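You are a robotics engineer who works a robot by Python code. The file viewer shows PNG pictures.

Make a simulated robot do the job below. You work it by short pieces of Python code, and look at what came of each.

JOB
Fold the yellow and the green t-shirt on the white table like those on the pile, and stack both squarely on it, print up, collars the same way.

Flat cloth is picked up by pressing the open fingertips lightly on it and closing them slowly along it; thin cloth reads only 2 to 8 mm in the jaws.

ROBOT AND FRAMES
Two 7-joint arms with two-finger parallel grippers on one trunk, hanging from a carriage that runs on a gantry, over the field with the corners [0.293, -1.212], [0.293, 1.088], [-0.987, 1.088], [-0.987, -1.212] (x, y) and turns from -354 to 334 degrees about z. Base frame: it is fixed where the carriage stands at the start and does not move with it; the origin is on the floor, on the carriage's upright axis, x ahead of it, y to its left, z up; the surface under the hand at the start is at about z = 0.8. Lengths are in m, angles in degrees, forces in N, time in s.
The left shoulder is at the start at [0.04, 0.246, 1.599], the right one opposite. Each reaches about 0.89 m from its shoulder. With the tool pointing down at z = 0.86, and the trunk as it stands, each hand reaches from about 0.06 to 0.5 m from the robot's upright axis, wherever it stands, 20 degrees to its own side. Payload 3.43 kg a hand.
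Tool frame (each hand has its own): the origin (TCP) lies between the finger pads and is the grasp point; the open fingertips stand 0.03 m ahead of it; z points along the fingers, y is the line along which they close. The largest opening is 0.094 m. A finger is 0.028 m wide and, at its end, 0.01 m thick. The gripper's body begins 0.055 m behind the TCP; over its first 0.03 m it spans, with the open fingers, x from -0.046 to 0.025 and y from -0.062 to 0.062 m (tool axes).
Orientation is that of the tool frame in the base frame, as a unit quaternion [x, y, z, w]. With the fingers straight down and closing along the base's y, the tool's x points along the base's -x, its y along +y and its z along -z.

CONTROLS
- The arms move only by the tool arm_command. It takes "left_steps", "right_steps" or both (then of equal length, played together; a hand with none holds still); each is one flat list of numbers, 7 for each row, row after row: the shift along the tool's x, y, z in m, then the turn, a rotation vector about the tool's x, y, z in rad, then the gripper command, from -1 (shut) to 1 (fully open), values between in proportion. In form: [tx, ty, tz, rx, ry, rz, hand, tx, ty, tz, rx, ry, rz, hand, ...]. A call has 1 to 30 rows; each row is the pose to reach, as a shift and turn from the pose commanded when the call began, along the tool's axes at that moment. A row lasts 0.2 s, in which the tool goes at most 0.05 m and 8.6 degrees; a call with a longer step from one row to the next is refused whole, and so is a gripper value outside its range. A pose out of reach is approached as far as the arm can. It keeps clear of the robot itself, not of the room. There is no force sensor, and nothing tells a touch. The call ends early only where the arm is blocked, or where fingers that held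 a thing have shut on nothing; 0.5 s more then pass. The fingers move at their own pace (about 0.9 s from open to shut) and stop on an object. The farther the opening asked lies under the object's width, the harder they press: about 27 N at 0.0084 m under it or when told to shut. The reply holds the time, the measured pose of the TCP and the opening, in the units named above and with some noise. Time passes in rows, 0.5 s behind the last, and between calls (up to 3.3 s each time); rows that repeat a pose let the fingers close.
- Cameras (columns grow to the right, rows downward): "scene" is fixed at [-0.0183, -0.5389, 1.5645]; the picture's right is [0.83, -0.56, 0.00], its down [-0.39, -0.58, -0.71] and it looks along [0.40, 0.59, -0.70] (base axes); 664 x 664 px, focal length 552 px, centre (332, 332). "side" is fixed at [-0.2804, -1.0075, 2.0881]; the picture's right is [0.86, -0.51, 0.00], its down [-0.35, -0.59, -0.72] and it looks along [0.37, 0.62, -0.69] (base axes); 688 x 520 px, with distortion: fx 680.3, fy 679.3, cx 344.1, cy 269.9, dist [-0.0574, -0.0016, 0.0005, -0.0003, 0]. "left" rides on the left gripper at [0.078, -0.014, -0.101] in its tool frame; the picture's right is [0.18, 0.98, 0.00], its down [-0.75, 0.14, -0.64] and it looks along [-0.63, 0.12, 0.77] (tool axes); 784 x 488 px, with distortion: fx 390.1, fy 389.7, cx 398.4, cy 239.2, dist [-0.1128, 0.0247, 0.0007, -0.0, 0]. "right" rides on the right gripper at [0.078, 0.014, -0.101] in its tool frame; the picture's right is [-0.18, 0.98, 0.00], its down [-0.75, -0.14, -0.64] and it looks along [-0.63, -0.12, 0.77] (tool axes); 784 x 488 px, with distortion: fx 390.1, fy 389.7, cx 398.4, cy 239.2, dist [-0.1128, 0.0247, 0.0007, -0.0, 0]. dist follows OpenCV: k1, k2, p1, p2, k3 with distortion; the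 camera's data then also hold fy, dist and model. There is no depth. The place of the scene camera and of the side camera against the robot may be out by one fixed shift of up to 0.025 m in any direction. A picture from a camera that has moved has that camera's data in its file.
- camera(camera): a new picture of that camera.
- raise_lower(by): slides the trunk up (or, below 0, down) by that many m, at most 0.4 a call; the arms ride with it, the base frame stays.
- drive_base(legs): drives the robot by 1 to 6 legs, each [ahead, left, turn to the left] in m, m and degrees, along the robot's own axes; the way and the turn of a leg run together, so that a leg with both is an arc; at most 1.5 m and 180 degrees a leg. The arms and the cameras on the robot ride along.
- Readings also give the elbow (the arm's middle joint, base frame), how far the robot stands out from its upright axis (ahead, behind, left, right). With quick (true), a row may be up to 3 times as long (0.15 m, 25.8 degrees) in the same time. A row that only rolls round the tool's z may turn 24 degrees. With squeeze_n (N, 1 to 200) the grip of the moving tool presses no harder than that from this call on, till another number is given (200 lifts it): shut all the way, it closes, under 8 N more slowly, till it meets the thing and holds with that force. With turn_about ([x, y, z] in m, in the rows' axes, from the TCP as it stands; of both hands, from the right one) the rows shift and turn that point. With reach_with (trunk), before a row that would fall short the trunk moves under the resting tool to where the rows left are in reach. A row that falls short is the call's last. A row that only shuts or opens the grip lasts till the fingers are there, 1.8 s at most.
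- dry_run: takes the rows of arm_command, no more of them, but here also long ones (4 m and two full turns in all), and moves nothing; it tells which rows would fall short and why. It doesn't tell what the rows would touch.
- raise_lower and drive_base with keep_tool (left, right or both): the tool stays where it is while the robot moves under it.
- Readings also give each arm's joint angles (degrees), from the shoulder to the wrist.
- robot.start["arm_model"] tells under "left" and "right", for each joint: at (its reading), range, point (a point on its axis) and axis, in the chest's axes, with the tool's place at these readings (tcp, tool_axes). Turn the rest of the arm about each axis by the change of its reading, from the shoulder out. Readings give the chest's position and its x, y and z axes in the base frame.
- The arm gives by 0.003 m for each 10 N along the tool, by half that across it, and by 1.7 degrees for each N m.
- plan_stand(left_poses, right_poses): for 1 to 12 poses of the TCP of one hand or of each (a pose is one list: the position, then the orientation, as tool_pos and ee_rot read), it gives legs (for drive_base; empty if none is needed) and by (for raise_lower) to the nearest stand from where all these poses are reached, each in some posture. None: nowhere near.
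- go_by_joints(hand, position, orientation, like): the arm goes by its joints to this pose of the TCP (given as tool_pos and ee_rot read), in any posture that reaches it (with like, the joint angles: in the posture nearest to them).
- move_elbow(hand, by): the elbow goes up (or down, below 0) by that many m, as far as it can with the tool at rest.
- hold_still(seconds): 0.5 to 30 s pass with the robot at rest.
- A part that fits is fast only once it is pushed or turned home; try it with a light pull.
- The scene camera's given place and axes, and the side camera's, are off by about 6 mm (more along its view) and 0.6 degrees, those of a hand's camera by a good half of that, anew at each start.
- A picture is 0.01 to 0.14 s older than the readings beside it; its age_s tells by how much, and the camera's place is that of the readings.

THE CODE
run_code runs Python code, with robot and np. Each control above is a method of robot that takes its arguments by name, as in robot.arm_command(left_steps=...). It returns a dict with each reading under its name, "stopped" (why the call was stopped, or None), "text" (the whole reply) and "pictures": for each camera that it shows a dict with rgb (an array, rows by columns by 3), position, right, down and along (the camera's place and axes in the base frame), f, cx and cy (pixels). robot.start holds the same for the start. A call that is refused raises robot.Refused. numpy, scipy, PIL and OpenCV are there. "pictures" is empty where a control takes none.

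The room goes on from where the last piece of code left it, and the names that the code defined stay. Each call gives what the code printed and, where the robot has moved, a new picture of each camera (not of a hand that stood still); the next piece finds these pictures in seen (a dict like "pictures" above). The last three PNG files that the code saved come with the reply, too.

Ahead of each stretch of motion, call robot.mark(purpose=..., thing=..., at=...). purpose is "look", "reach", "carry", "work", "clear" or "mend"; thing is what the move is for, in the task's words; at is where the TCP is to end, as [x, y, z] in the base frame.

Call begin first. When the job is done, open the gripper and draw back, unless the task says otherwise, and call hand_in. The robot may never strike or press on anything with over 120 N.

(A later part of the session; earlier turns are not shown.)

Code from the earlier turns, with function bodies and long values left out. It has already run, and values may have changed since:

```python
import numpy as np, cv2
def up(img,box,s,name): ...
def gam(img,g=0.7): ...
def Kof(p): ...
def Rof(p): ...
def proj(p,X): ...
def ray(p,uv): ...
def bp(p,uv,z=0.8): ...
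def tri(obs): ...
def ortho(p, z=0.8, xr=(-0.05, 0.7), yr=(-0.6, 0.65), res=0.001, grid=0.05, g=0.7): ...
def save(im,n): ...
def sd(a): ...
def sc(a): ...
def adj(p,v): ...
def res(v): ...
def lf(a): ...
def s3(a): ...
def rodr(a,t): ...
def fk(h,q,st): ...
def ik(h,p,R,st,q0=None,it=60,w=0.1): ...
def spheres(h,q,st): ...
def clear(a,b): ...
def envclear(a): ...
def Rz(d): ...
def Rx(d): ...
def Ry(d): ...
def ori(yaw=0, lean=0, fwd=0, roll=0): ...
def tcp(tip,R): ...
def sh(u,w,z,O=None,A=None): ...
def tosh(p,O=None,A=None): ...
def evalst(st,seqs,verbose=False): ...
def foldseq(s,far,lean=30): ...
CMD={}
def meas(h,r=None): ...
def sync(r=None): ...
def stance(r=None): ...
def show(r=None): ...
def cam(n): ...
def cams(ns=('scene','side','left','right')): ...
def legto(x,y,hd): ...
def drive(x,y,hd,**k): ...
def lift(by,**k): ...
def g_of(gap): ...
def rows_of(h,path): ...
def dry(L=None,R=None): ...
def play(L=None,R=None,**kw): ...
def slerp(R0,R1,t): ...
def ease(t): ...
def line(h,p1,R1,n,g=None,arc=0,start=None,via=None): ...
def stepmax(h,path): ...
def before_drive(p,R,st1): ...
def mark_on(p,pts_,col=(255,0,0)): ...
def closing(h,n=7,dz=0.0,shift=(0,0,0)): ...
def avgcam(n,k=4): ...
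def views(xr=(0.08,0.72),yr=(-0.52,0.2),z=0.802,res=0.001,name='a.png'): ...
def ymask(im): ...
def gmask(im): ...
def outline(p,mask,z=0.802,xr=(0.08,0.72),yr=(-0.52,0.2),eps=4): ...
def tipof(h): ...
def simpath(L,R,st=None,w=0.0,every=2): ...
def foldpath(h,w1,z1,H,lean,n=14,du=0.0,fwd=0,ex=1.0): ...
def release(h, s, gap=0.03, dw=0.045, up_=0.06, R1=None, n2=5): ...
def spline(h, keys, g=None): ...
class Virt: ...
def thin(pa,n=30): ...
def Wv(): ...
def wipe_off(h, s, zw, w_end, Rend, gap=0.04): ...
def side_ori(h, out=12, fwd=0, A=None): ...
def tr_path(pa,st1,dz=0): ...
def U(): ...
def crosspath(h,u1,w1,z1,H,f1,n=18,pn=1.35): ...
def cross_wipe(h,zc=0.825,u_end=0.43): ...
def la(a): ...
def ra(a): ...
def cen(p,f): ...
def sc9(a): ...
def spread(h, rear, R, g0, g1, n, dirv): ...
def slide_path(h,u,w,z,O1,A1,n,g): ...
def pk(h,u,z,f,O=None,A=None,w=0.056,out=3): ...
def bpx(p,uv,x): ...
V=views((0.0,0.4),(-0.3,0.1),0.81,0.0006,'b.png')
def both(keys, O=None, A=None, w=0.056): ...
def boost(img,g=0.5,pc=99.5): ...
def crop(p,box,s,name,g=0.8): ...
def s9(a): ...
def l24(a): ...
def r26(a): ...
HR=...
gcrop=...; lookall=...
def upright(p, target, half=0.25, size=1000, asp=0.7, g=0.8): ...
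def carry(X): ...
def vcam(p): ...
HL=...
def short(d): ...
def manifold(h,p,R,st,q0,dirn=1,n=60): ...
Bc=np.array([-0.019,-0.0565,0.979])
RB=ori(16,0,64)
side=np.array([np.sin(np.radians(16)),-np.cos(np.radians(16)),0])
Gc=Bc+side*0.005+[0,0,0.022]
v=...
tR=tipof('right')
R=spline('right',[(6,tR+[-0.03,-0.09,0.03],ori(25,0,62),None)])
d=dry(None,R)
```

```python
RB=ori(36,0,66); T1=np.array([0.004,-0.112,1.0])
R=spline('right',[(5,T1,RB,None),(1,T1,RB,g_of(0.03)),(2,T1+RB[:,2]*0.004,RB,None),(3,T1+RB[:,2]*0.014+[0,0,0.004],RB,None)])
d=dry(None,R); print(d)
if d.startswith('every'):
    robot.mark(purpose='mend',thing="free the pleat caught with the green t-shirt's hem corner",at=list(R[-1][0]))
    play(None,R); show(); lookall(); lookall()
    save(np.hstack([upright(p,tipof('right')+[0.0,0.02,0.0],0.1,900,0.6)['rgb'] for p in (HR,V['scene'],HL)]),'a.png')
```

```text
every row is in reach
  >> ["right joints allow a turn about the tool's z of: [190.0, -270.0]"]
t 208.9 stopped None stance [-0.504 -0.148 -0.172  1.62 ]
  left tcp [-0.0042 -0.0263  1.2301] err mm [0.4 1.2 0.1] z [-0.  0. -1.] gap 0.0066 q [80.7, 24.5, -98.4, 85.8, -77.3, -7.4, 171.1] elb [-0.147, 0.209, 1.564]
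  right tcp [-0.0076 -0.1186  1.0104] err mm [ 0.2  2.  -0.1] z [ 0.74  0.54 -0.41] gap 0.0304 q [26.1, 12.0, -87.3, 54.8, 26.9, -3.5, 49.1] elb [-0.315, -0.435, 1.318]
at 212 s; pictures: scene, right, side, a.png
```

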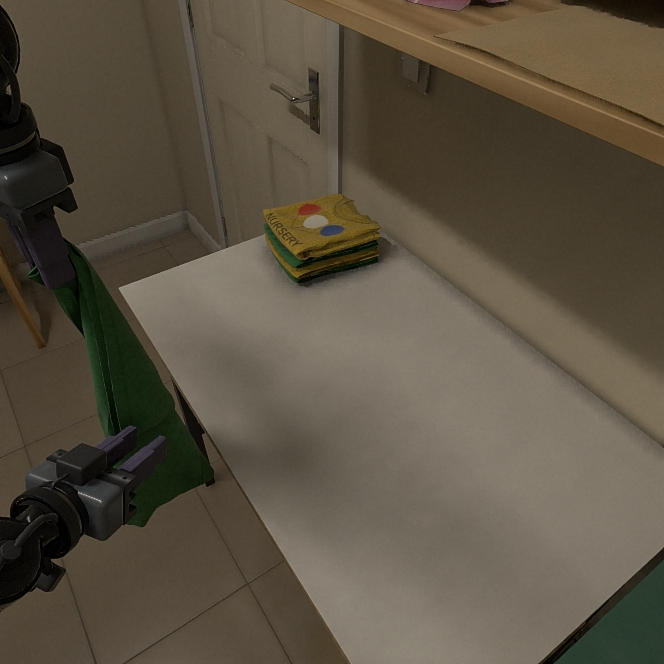

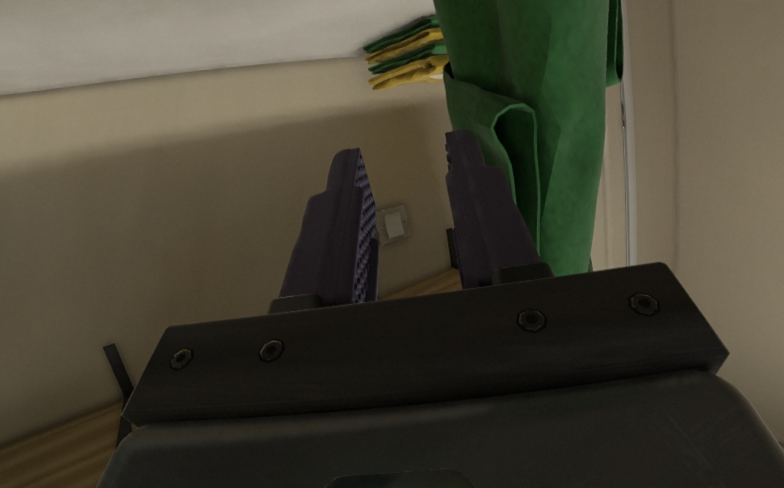

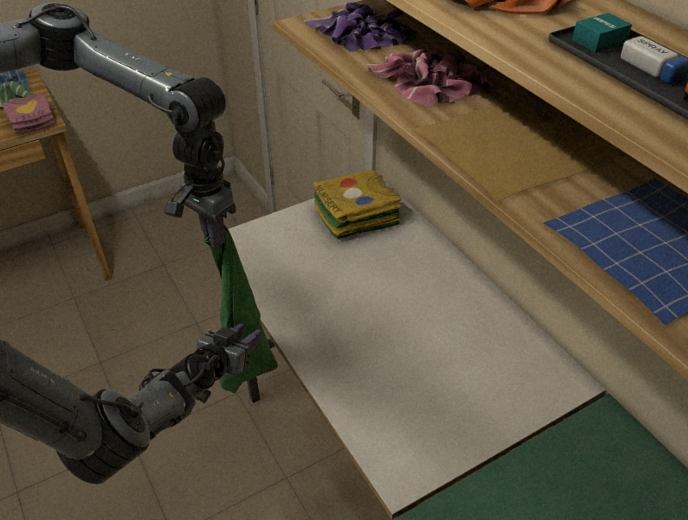

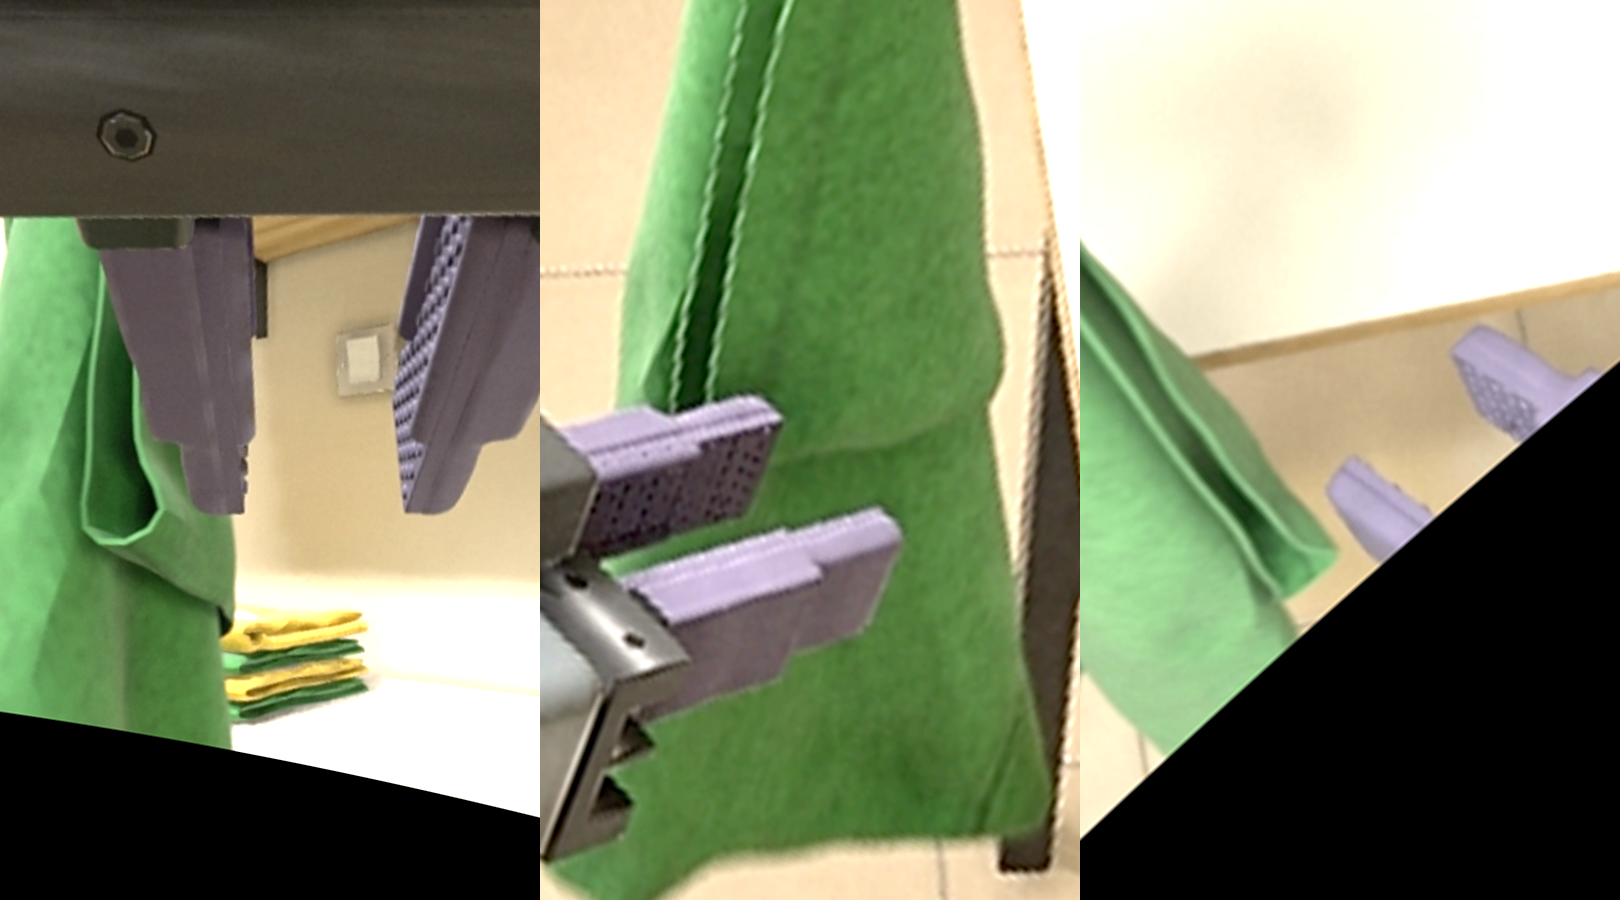

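```python
lookall()
show()
```

```text
t 208.9 stopped None stance [-0.504 -0.148 -0.172  1.62 ]
  left tcp [-0.0042 -0.0263  1.2301] err mm [0.4 1.2 0.1] z [-0.  0. -1.] gap 0.0066 q [80.7, 24.5, -98.4, 85.8, -77.3, -7.4, 171.1] elb [-0.147, 0.209, 1.564]
  right tcp [-0.0076 -0.1186  1.0104] err mm [ 0.2  2.  -0.1] z [ 0.74  0.54 -0.41] gap 0.0304 q [26.1, 12.0, -87.3, 54.8, 26.9, -3.5, 49.1] elb [-0.315, -0.435, 1.318]
at 214 s; pictures: none, as the robot has not moved
```

```python
from PIL import Image
Image.fromarray(HR['rgb'].astype(np.uint8)).resize((1568,976),Image.BICUBIC).save('hr.png')
Image.fromarray(HL['rgb'].astype(np.uint8)).resize((1568,976),Image.BICUBIC).save('hl.png')
a=upright(V['scene'],(0,-0.05,1.0),0.3); b=upright(V['side'],(0,-0.05,1.0),0.3)
Image.fromarray(np.hstack([a['rgb'],b['rgb']]).astype(np.uint8)).save('ss.png')
```

```text
at 214 s; pictures: hr.png, hl.png, ss.png
```

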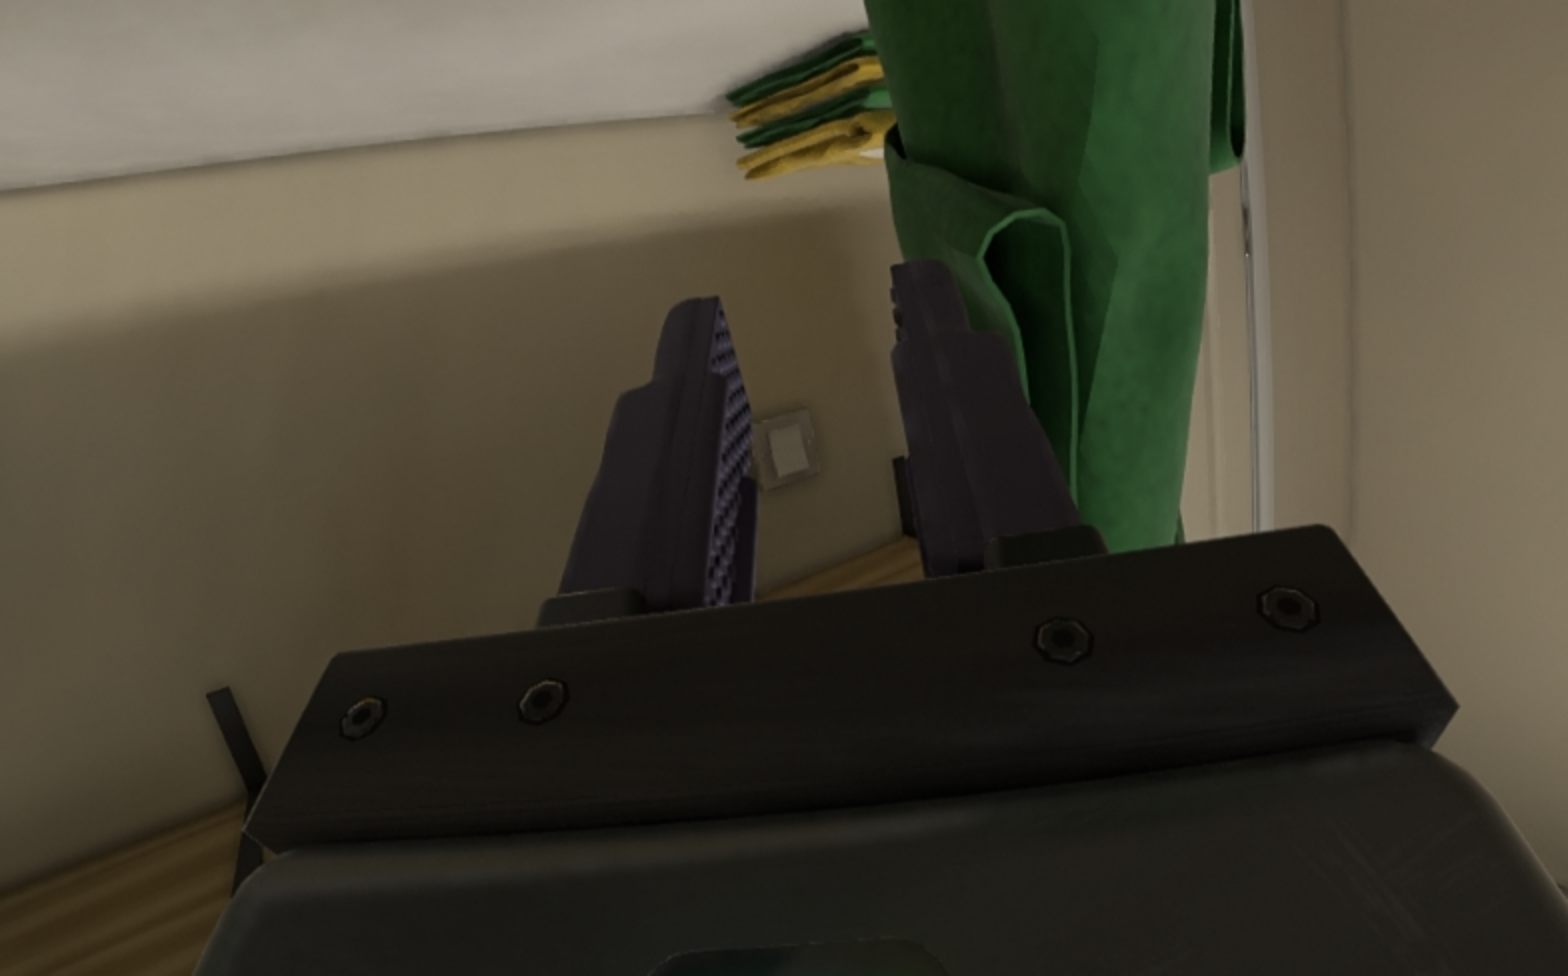

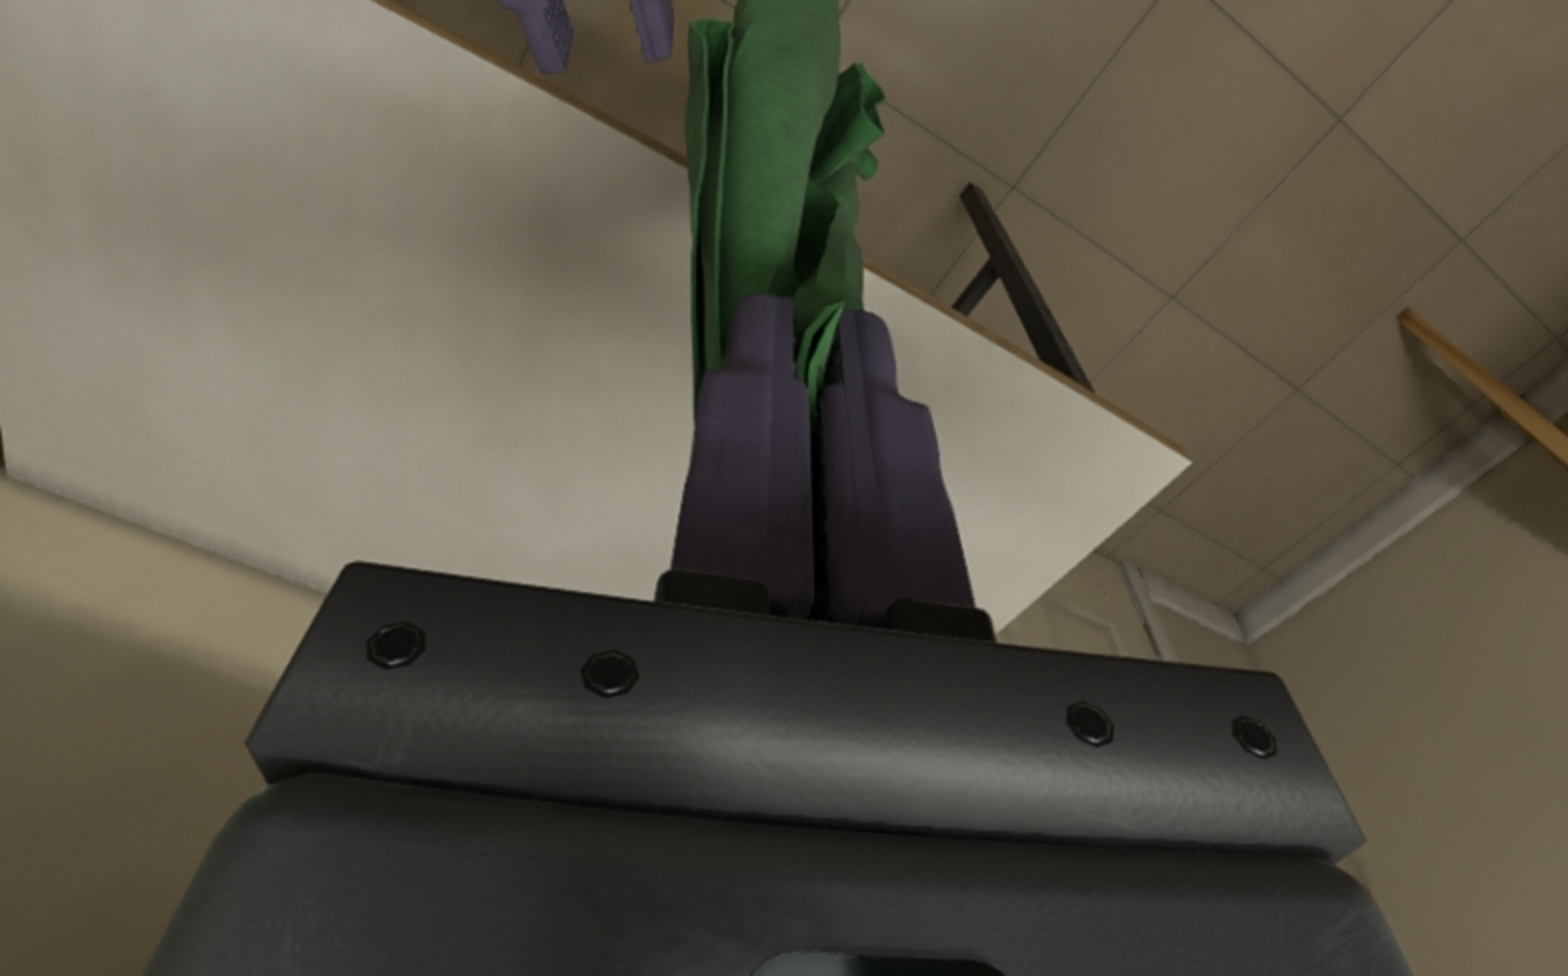

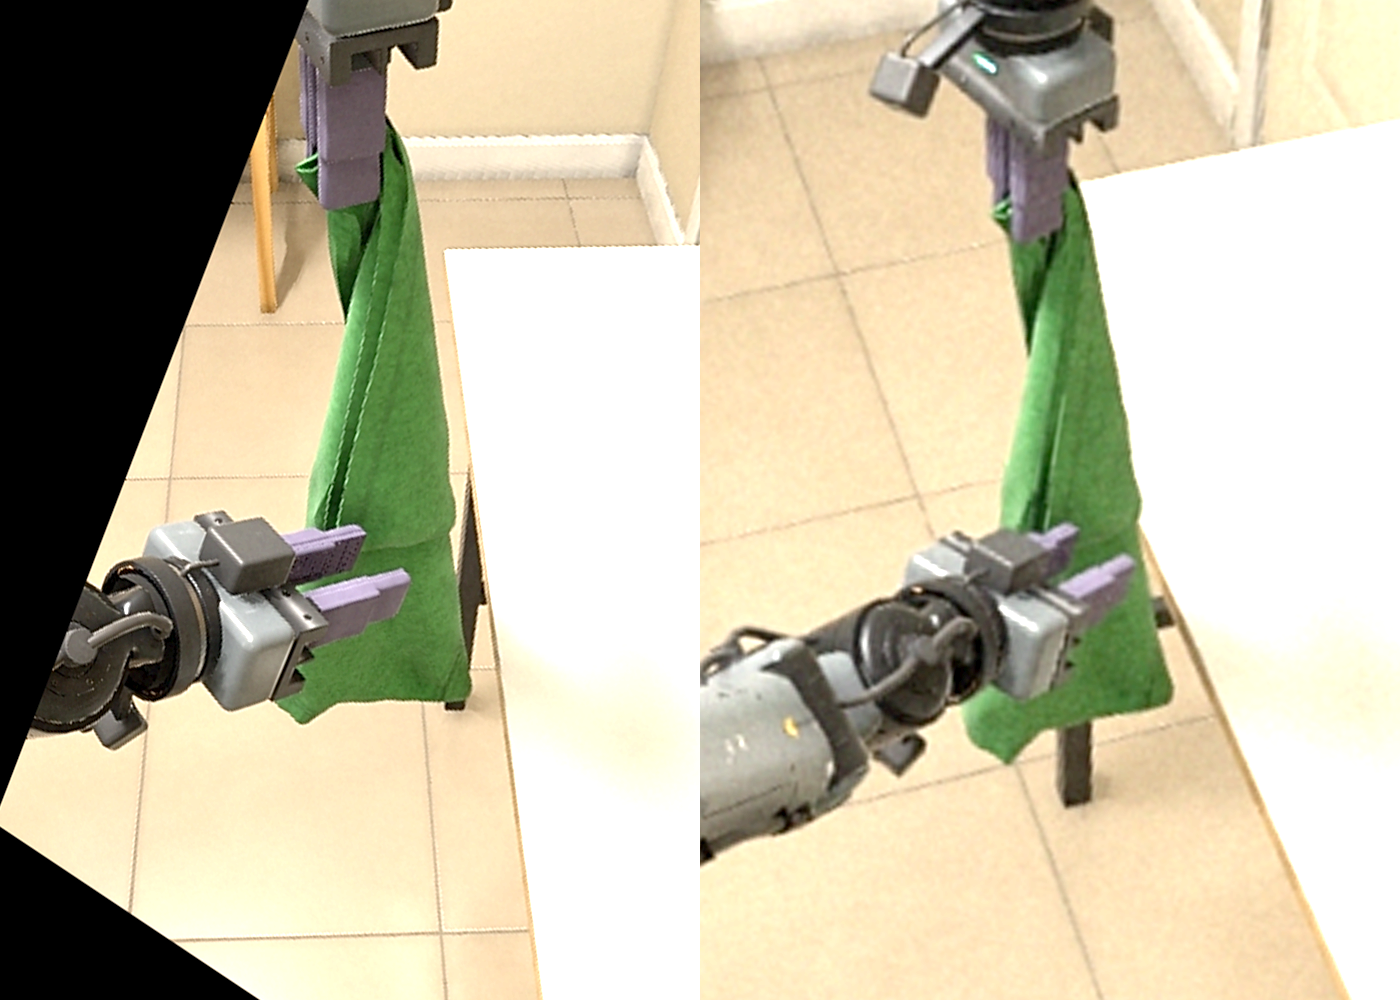

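```python
gcrop(HR,'a.png',(420,40,620,280),1000,0.6)
gcrop(HL,'b.png',(300,0,460,200),1000,0.6)
for a,b in [((517,106),(355,11)),((533,112),(364,12)),((497,117),(346,12))]:
    print(tri([(HR,a),(HL,b)]))
print(HR['position'],HL['position'])
```

```text
a.png box [420, 40, 620, 280] scale 4.167
b.png box [300, 0, 460, 200] scale 5.0
(array([-0.01157206, -0.06681085,  0.97913746]), [array([-9.2,  2.7]), array([ 3.9, -1.5])])
(array([-0.01448036, -0.06069121,  0.98198497]), [array([-7.1,  1.9]), array([ 3. , -1.3])])
(array([-0.00744125, -0.07288868,  0.9819426 ]), [array([-8.1,  2.5]), array([ 3.6, -1.2])])
[-0.1161 -0.1791  0.9808] [-0.072  -0.0656  1.3317]
at 214 s; pictures: a.png, b.png
```

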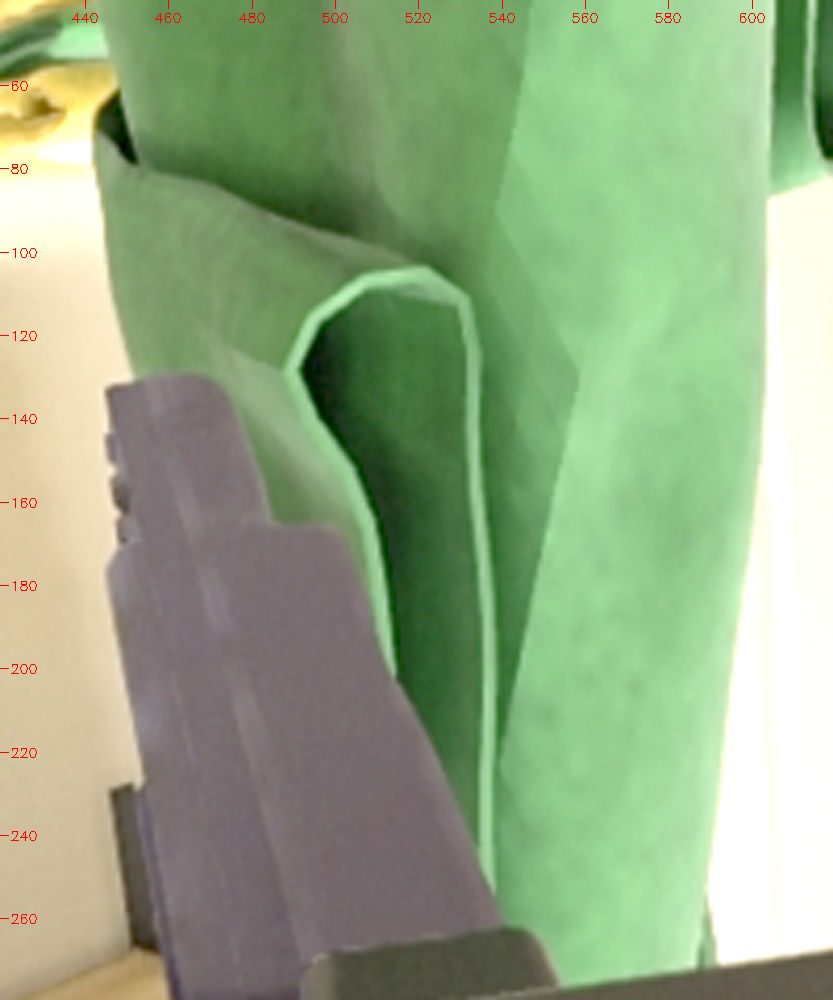

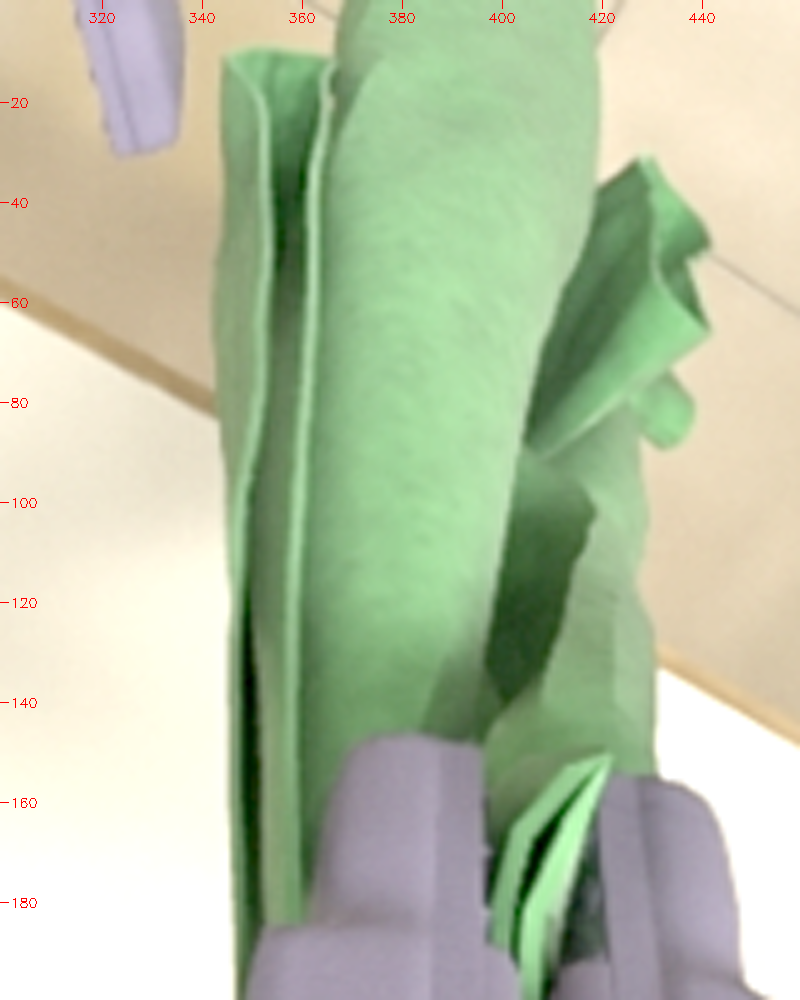

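```python
p,R=meas('right')
gap=0.0304
pts={}
for nm,sy in (('in',1),('out',-1)):
    for sx in (1,-1):
        for t in (0,0.01):
            pts[(nm,sx,t)]=p+R@np.array([sx*0.012,sy*(gap/2+t),0.03])
for k,v in pts.items():
    print(k,v.round(4),'L',proj(HL,v[None])[0].round(1),'R',proj(HR,v[None])[0].round(1))
im=crop(HL,(240,0,400,80),6,None,0.6).copy()
for k,v in pts.items():
    u=proj(HL,v[None])[0]; cv2.circle(im,(int((u[0]-240+.5)*6),int((u[1]+.5)*6)),3,(255,0,0),-1)
save(im,'a.png')
im=crop(HR,(300,100,560,220),4,None,0.6).copy()
for k,v in pts.items():
    u=proj(HR,v[None])[0]; cv2.circle(im,(int((u[0]-300+.5)*4),int((u[1]-100+.5)*4)),3,(255,0,0),-1)
save(im,'b.png')
print(bp(HL,(355,11),0.98),bp(HL,(345,12),0.987),bp(HL,(366,12),0.982))
gcrop(V['scene'],'c.png',(0,230,160,400),1000,0.9)
print(proj(V['scene'],np.array([[-0.014,-0.064,0.98],[0.06,-0.05,0.97]])))
```

```text
('in', 1, 0) [ 0.0017 -0.0931  0.9872] L [321.1   9.3] R [432.9 143.6]
('in', 1, 0.01) [-0.0042 -0.085   0.9872] L [333.4   7.7] R [460.2 139.2]
('in', -1, 0) [ 0.0096 -0.0873  1.0091] L [319.   27.6] R [440.7 197.3]
('in', -1, 0.01) [ 0.0037 -0.0792  1.0091] L [331.9  26. ] R [465.5 193.6]
('out', 1, 0) [ 0.0196 -0.1177  0.9872] L [284.1  14.4] R [352.1 157.2]
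('out', 1, 0.01) [ 0.0254 -0.1258  0.9872] L [272.2  16.2] R [326.6 161.7]
('out', -1, 0) [ 0.0275 -0.1119  1.0091] L [280.5  32.8] R [367.  208.5]
('out', -1, 0.01) [ 0.0333 -0.12    1.0092] L [268.1  34.6] R [343.6 212.1]
[[-0.00912584 -0.06903949  0.98      ]] [[-0.00578031 -0.07557205  0.987     ]] [[-0.01322003 -0.06095636  0.982     ]]
c.png box [0, 230, 160, 400] scale 5.882
[[118.85618673 438.1894183 ]
 [172.97172947 408.61716474]]
at 214 s; pictures: a.png, b.png, c.png
```

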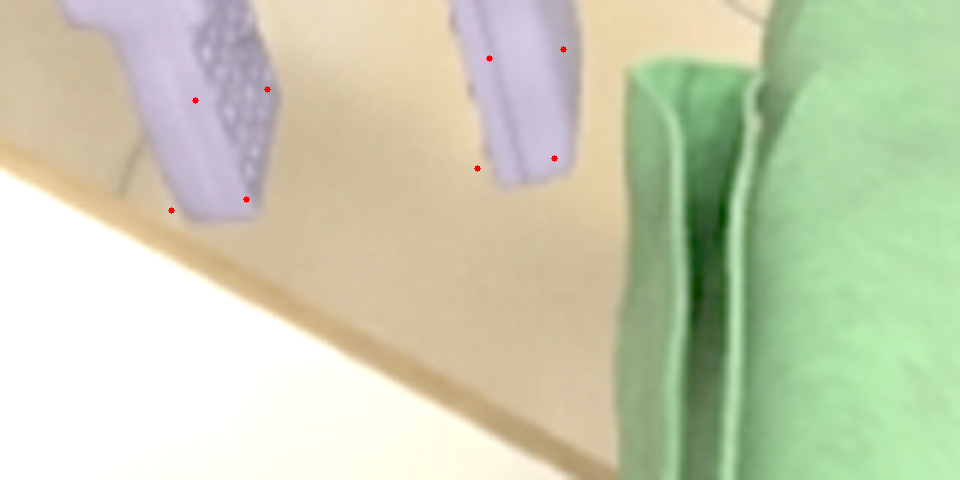

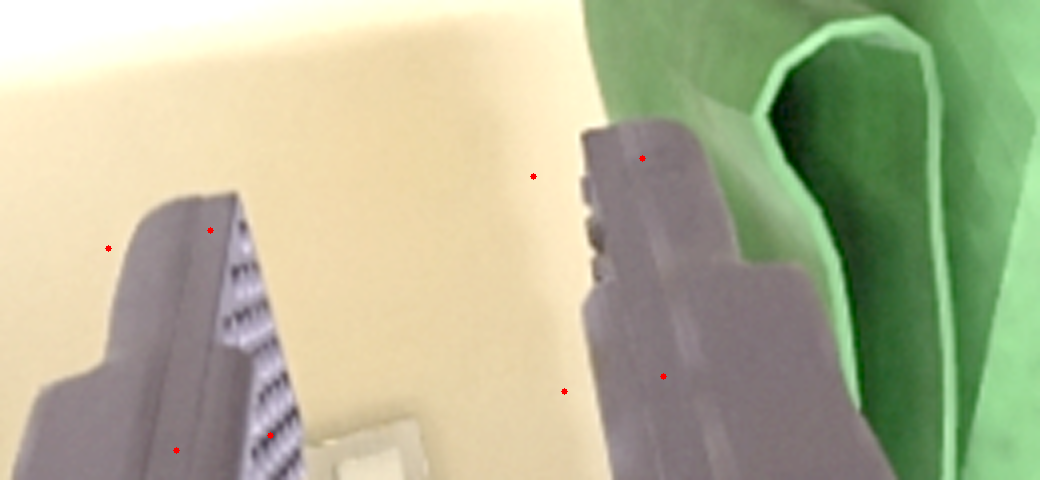

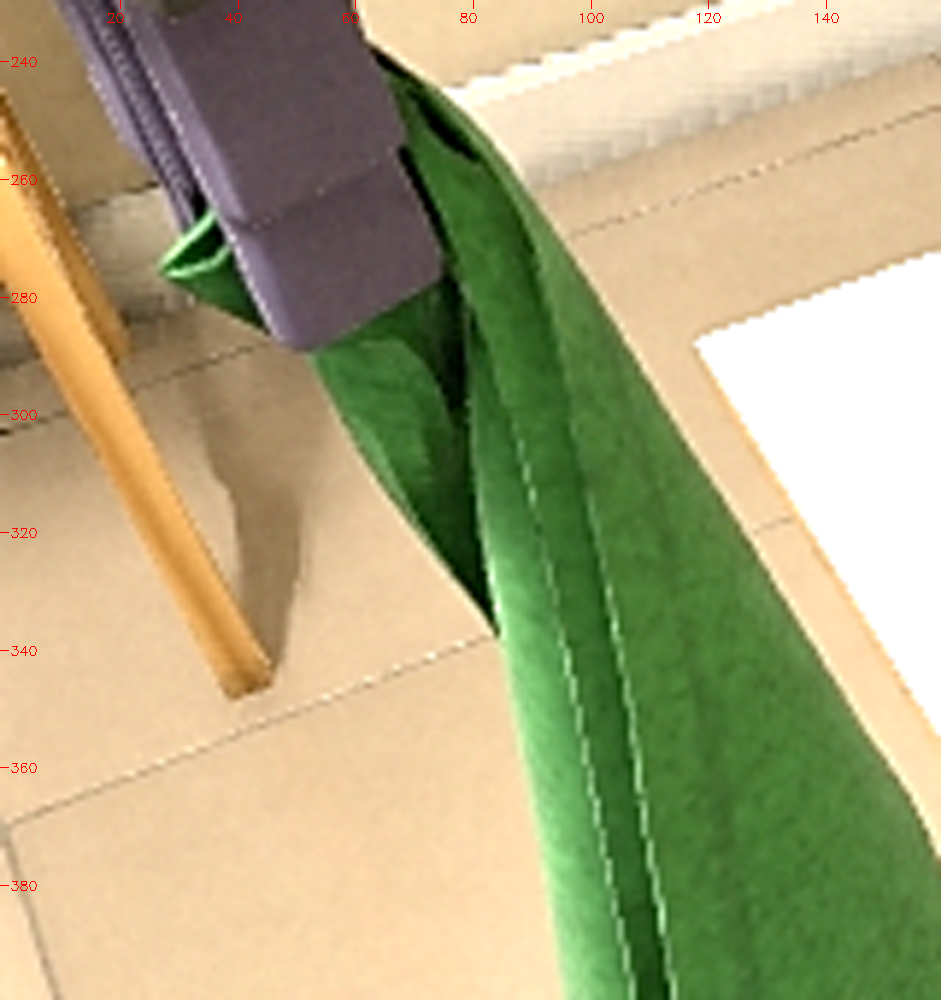

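```python
dR=np.array([9.5,-4]); dL=np.array([2.5,2.5])
def T(a,b): return tri([(HR,np.array(a)-dR),(HL,np.array(b)-dL)])
for a,b in [((517,105),(354,10)),((532,112),(366,12)),((490,128),(345,12))]:
    x,r=T(a,b); print(x.round(4),np.round(r,1))
# match the edge curves by least residual
from scipy.interpolate import interp1d
def dense(c,n=200):
    c=np.array(c,float); t=np.linspace(0,len(c)-1,n); return interp1d(np.arange(len(c)),c,axis=0)(t)
Lf=dense([(345,12),(350,16),(352.5,22),(353,45),(352,70),(350,90),(347,105),(346,130)])
Lb=dense([(366,12),(364.5,22),(362.5,42),(361,70),(359.5,100),(358,130),(358,170)])
for nm,Rc,Lc in (('front',[(490,128),(497,141),(505,153),(510,168),(513,190)],Lf),('back',[(533,120),(534,140),(535,160),(536,190),(537,220),(536,250)],Lb)):
    for a in Rc:
        best=min((T(a,b) for b in Lc[::3]),key=lambda t:np.abs(t[1]).sum())
        print(nm,a,best[0].round(4),np.round(best[1],1).tolist())
gcrop(V['scene'],'c.png',(70,330,230,490),1000,0.9)
```

```text
[-0.0119 -0.071   0.9796] [[-6.9  2.1]
 [ 2.9 -1.1]]
[-0.0144 -0.0633  0.9826] [[-1.4  0.4]
 [ 0.6 -0.2]]
[-0.0066 -0.0778  0.986 ] [[-1.4  0.4]
 [ 0.6 -0.2]]
front (490, 128) [-0.0061 -0.0766  0.9859] [[-0.1, 0.0], [0.1, -0.0]]
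front (497, 141) [-0.0067 -0.0745  0.9911] [[-0.1, -0.0], [0.0, -0.0]]
front (505, 153) [-0.0047 -0.0693  0.9964] [[-0.5, 0.1], [0.3, -0.1]]
front (510, 168) [-0.006  -0.0691  1.0024] [[-1.0, 0.3], [0.5, -0.1]]
front (513, 190) [-0.0086 -0.0708  1.0105] [[0.0, -0.0], [0.0, -0.0]]
back (533, 120) [-0.0147 -0.0634  0.9855] [[-1.0, 0.2], [0.4, -0.2]]
back (534, 140) [-0.0145 -0.0632  0.9928] [[-0.2, 0.0], [0.1, -0.0]]
back (535, 160) [-0.0138 -0.0627  1.0004] [[0.1, -0.0], [-0.1, 0.0]]
back (536, 190) [-0.0112 -0.061   1.0126] [[-0.3, 0.0], [0.2, -0.1]]
back (537, 220) [-0.0091 -0.0594  1.0256] [[-0.2, 0.0], [0.1, -0.0]]
back (536, 250) [-0.0052 -0.0571  1.0402] [[0.0, -0.0], [-0.0, 0.0]]
c.png box [70, 330, 230, 490] scale 6.25
at 214 s; pictures: c.png
```

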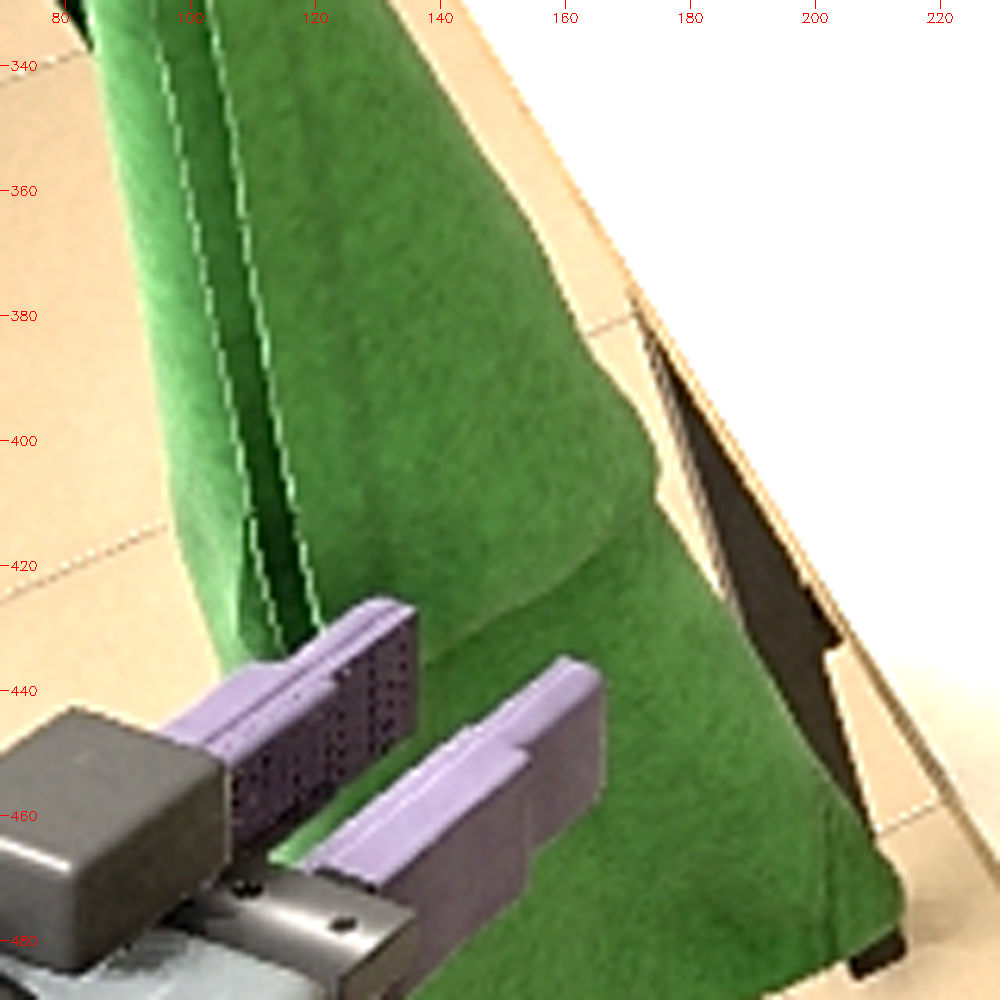

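```python
Rin=ori(24,0,70); GAPI=0.026
E=np.array([-0.0098,-0.0662,1.005])
def tips_for_inner(c,R,gap=GAPI): return np.array(c)-R[:,1]*(gap/2+0.005)
print(Rin[:,1],Rin[:,2])
pre=tips_for_inner(E-0.018*Rin[:,2],Rin)
t0=tipof('right'); R0=CMD['right'][1]
P=spline('right',[(3,t0-0.034*R0[:,2]+np.array([-0.003,0,0]),slerp(R0,Rin,0.5),g_of(GAPI)),(4,pre,Rin,None)])
print(pre,stepmax('right',P) if True else '')
print(dry(R=P))
```

```text
[-0.40673664  0.91354546  0.        ] [ 0.85845193  0.38220742 -0.34202014]
[-0.01793088 -0.08952355  1.01115636] (np.float64(0.017), np.float64(2.1))
every row is in reach
at 214 s; pictures: scene, side
```

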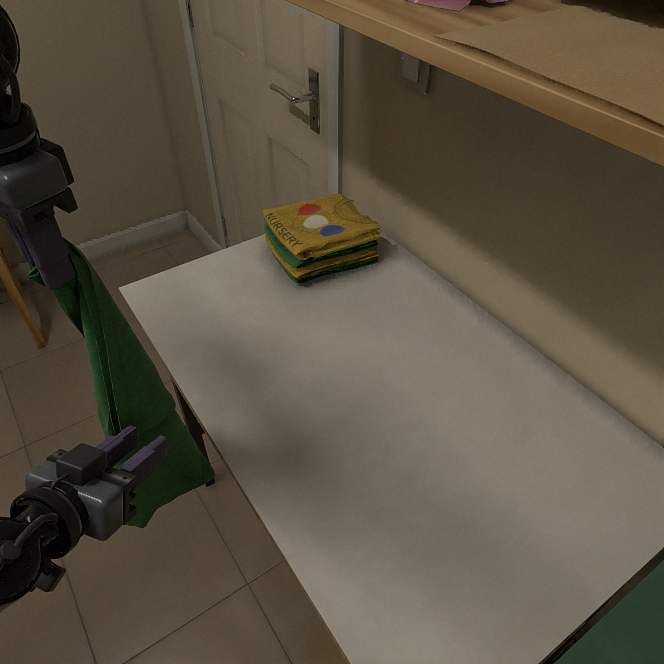

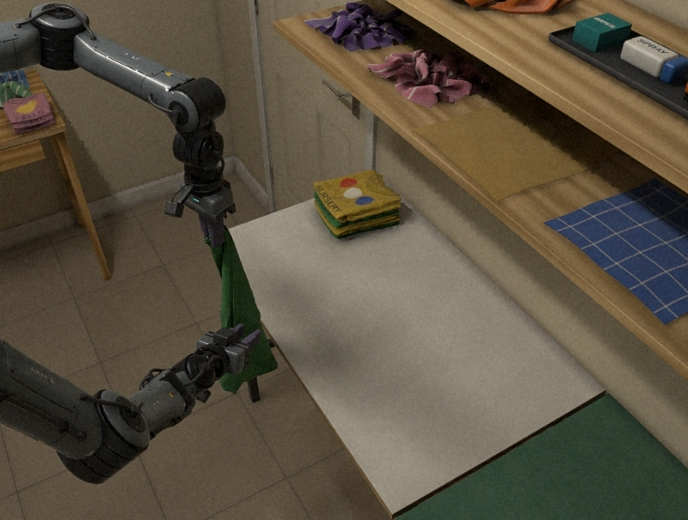

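```python
robot.mark(purpose='mend',thing='hem corner of the green t-shirt',at=[float(v) for v in P[-1][0]])
play(R=P); show(); lookall()
gcrop(HR,'a.png',(330,40,570,280),1000,0.6)
gcrop(HL,'b.png',(280,0,440,160),900,0.6)
gcrop(V['scene'],'c.png',(50,350,210,510),900,0.9)
```

```text
>> ["right joints allow a turn about the tool's z of: [180.0, -260.0]"]
t 215.5 stopped None stance [-0.504 -0.148 -0.172  1.62 ]
  left tcp [-0.004  -0.0269  1.2303] err mm [0.6 0.6 0.3] z [-0.  0. -1.] gap 0.0066 q [80.7, 24.4, -98.4, 85.8, -77.3, -7.4, 171.1] elb [-0.147, 0.209, 1.564]
  right tcp [-0.0426 -0.1003  1.0218] err mm [1.1 0.7 0.4] z [ 0.86  0.38 -0.35] gap 0.0262 q [18.2, 6.5, -84.7, 55.4, 42.2, -9.3, 42.9] elb [-0.356, -0.402, 1.298]
a.png box [330, 40, 570, 280] scale 4.167
b.png box [280, 0, 440, 160] scale 5.625
c.png box [50, 350, 210, 510] scale 5.625
at 216 s; pictures: scene, right, side, a.png, b.png, c.png
```

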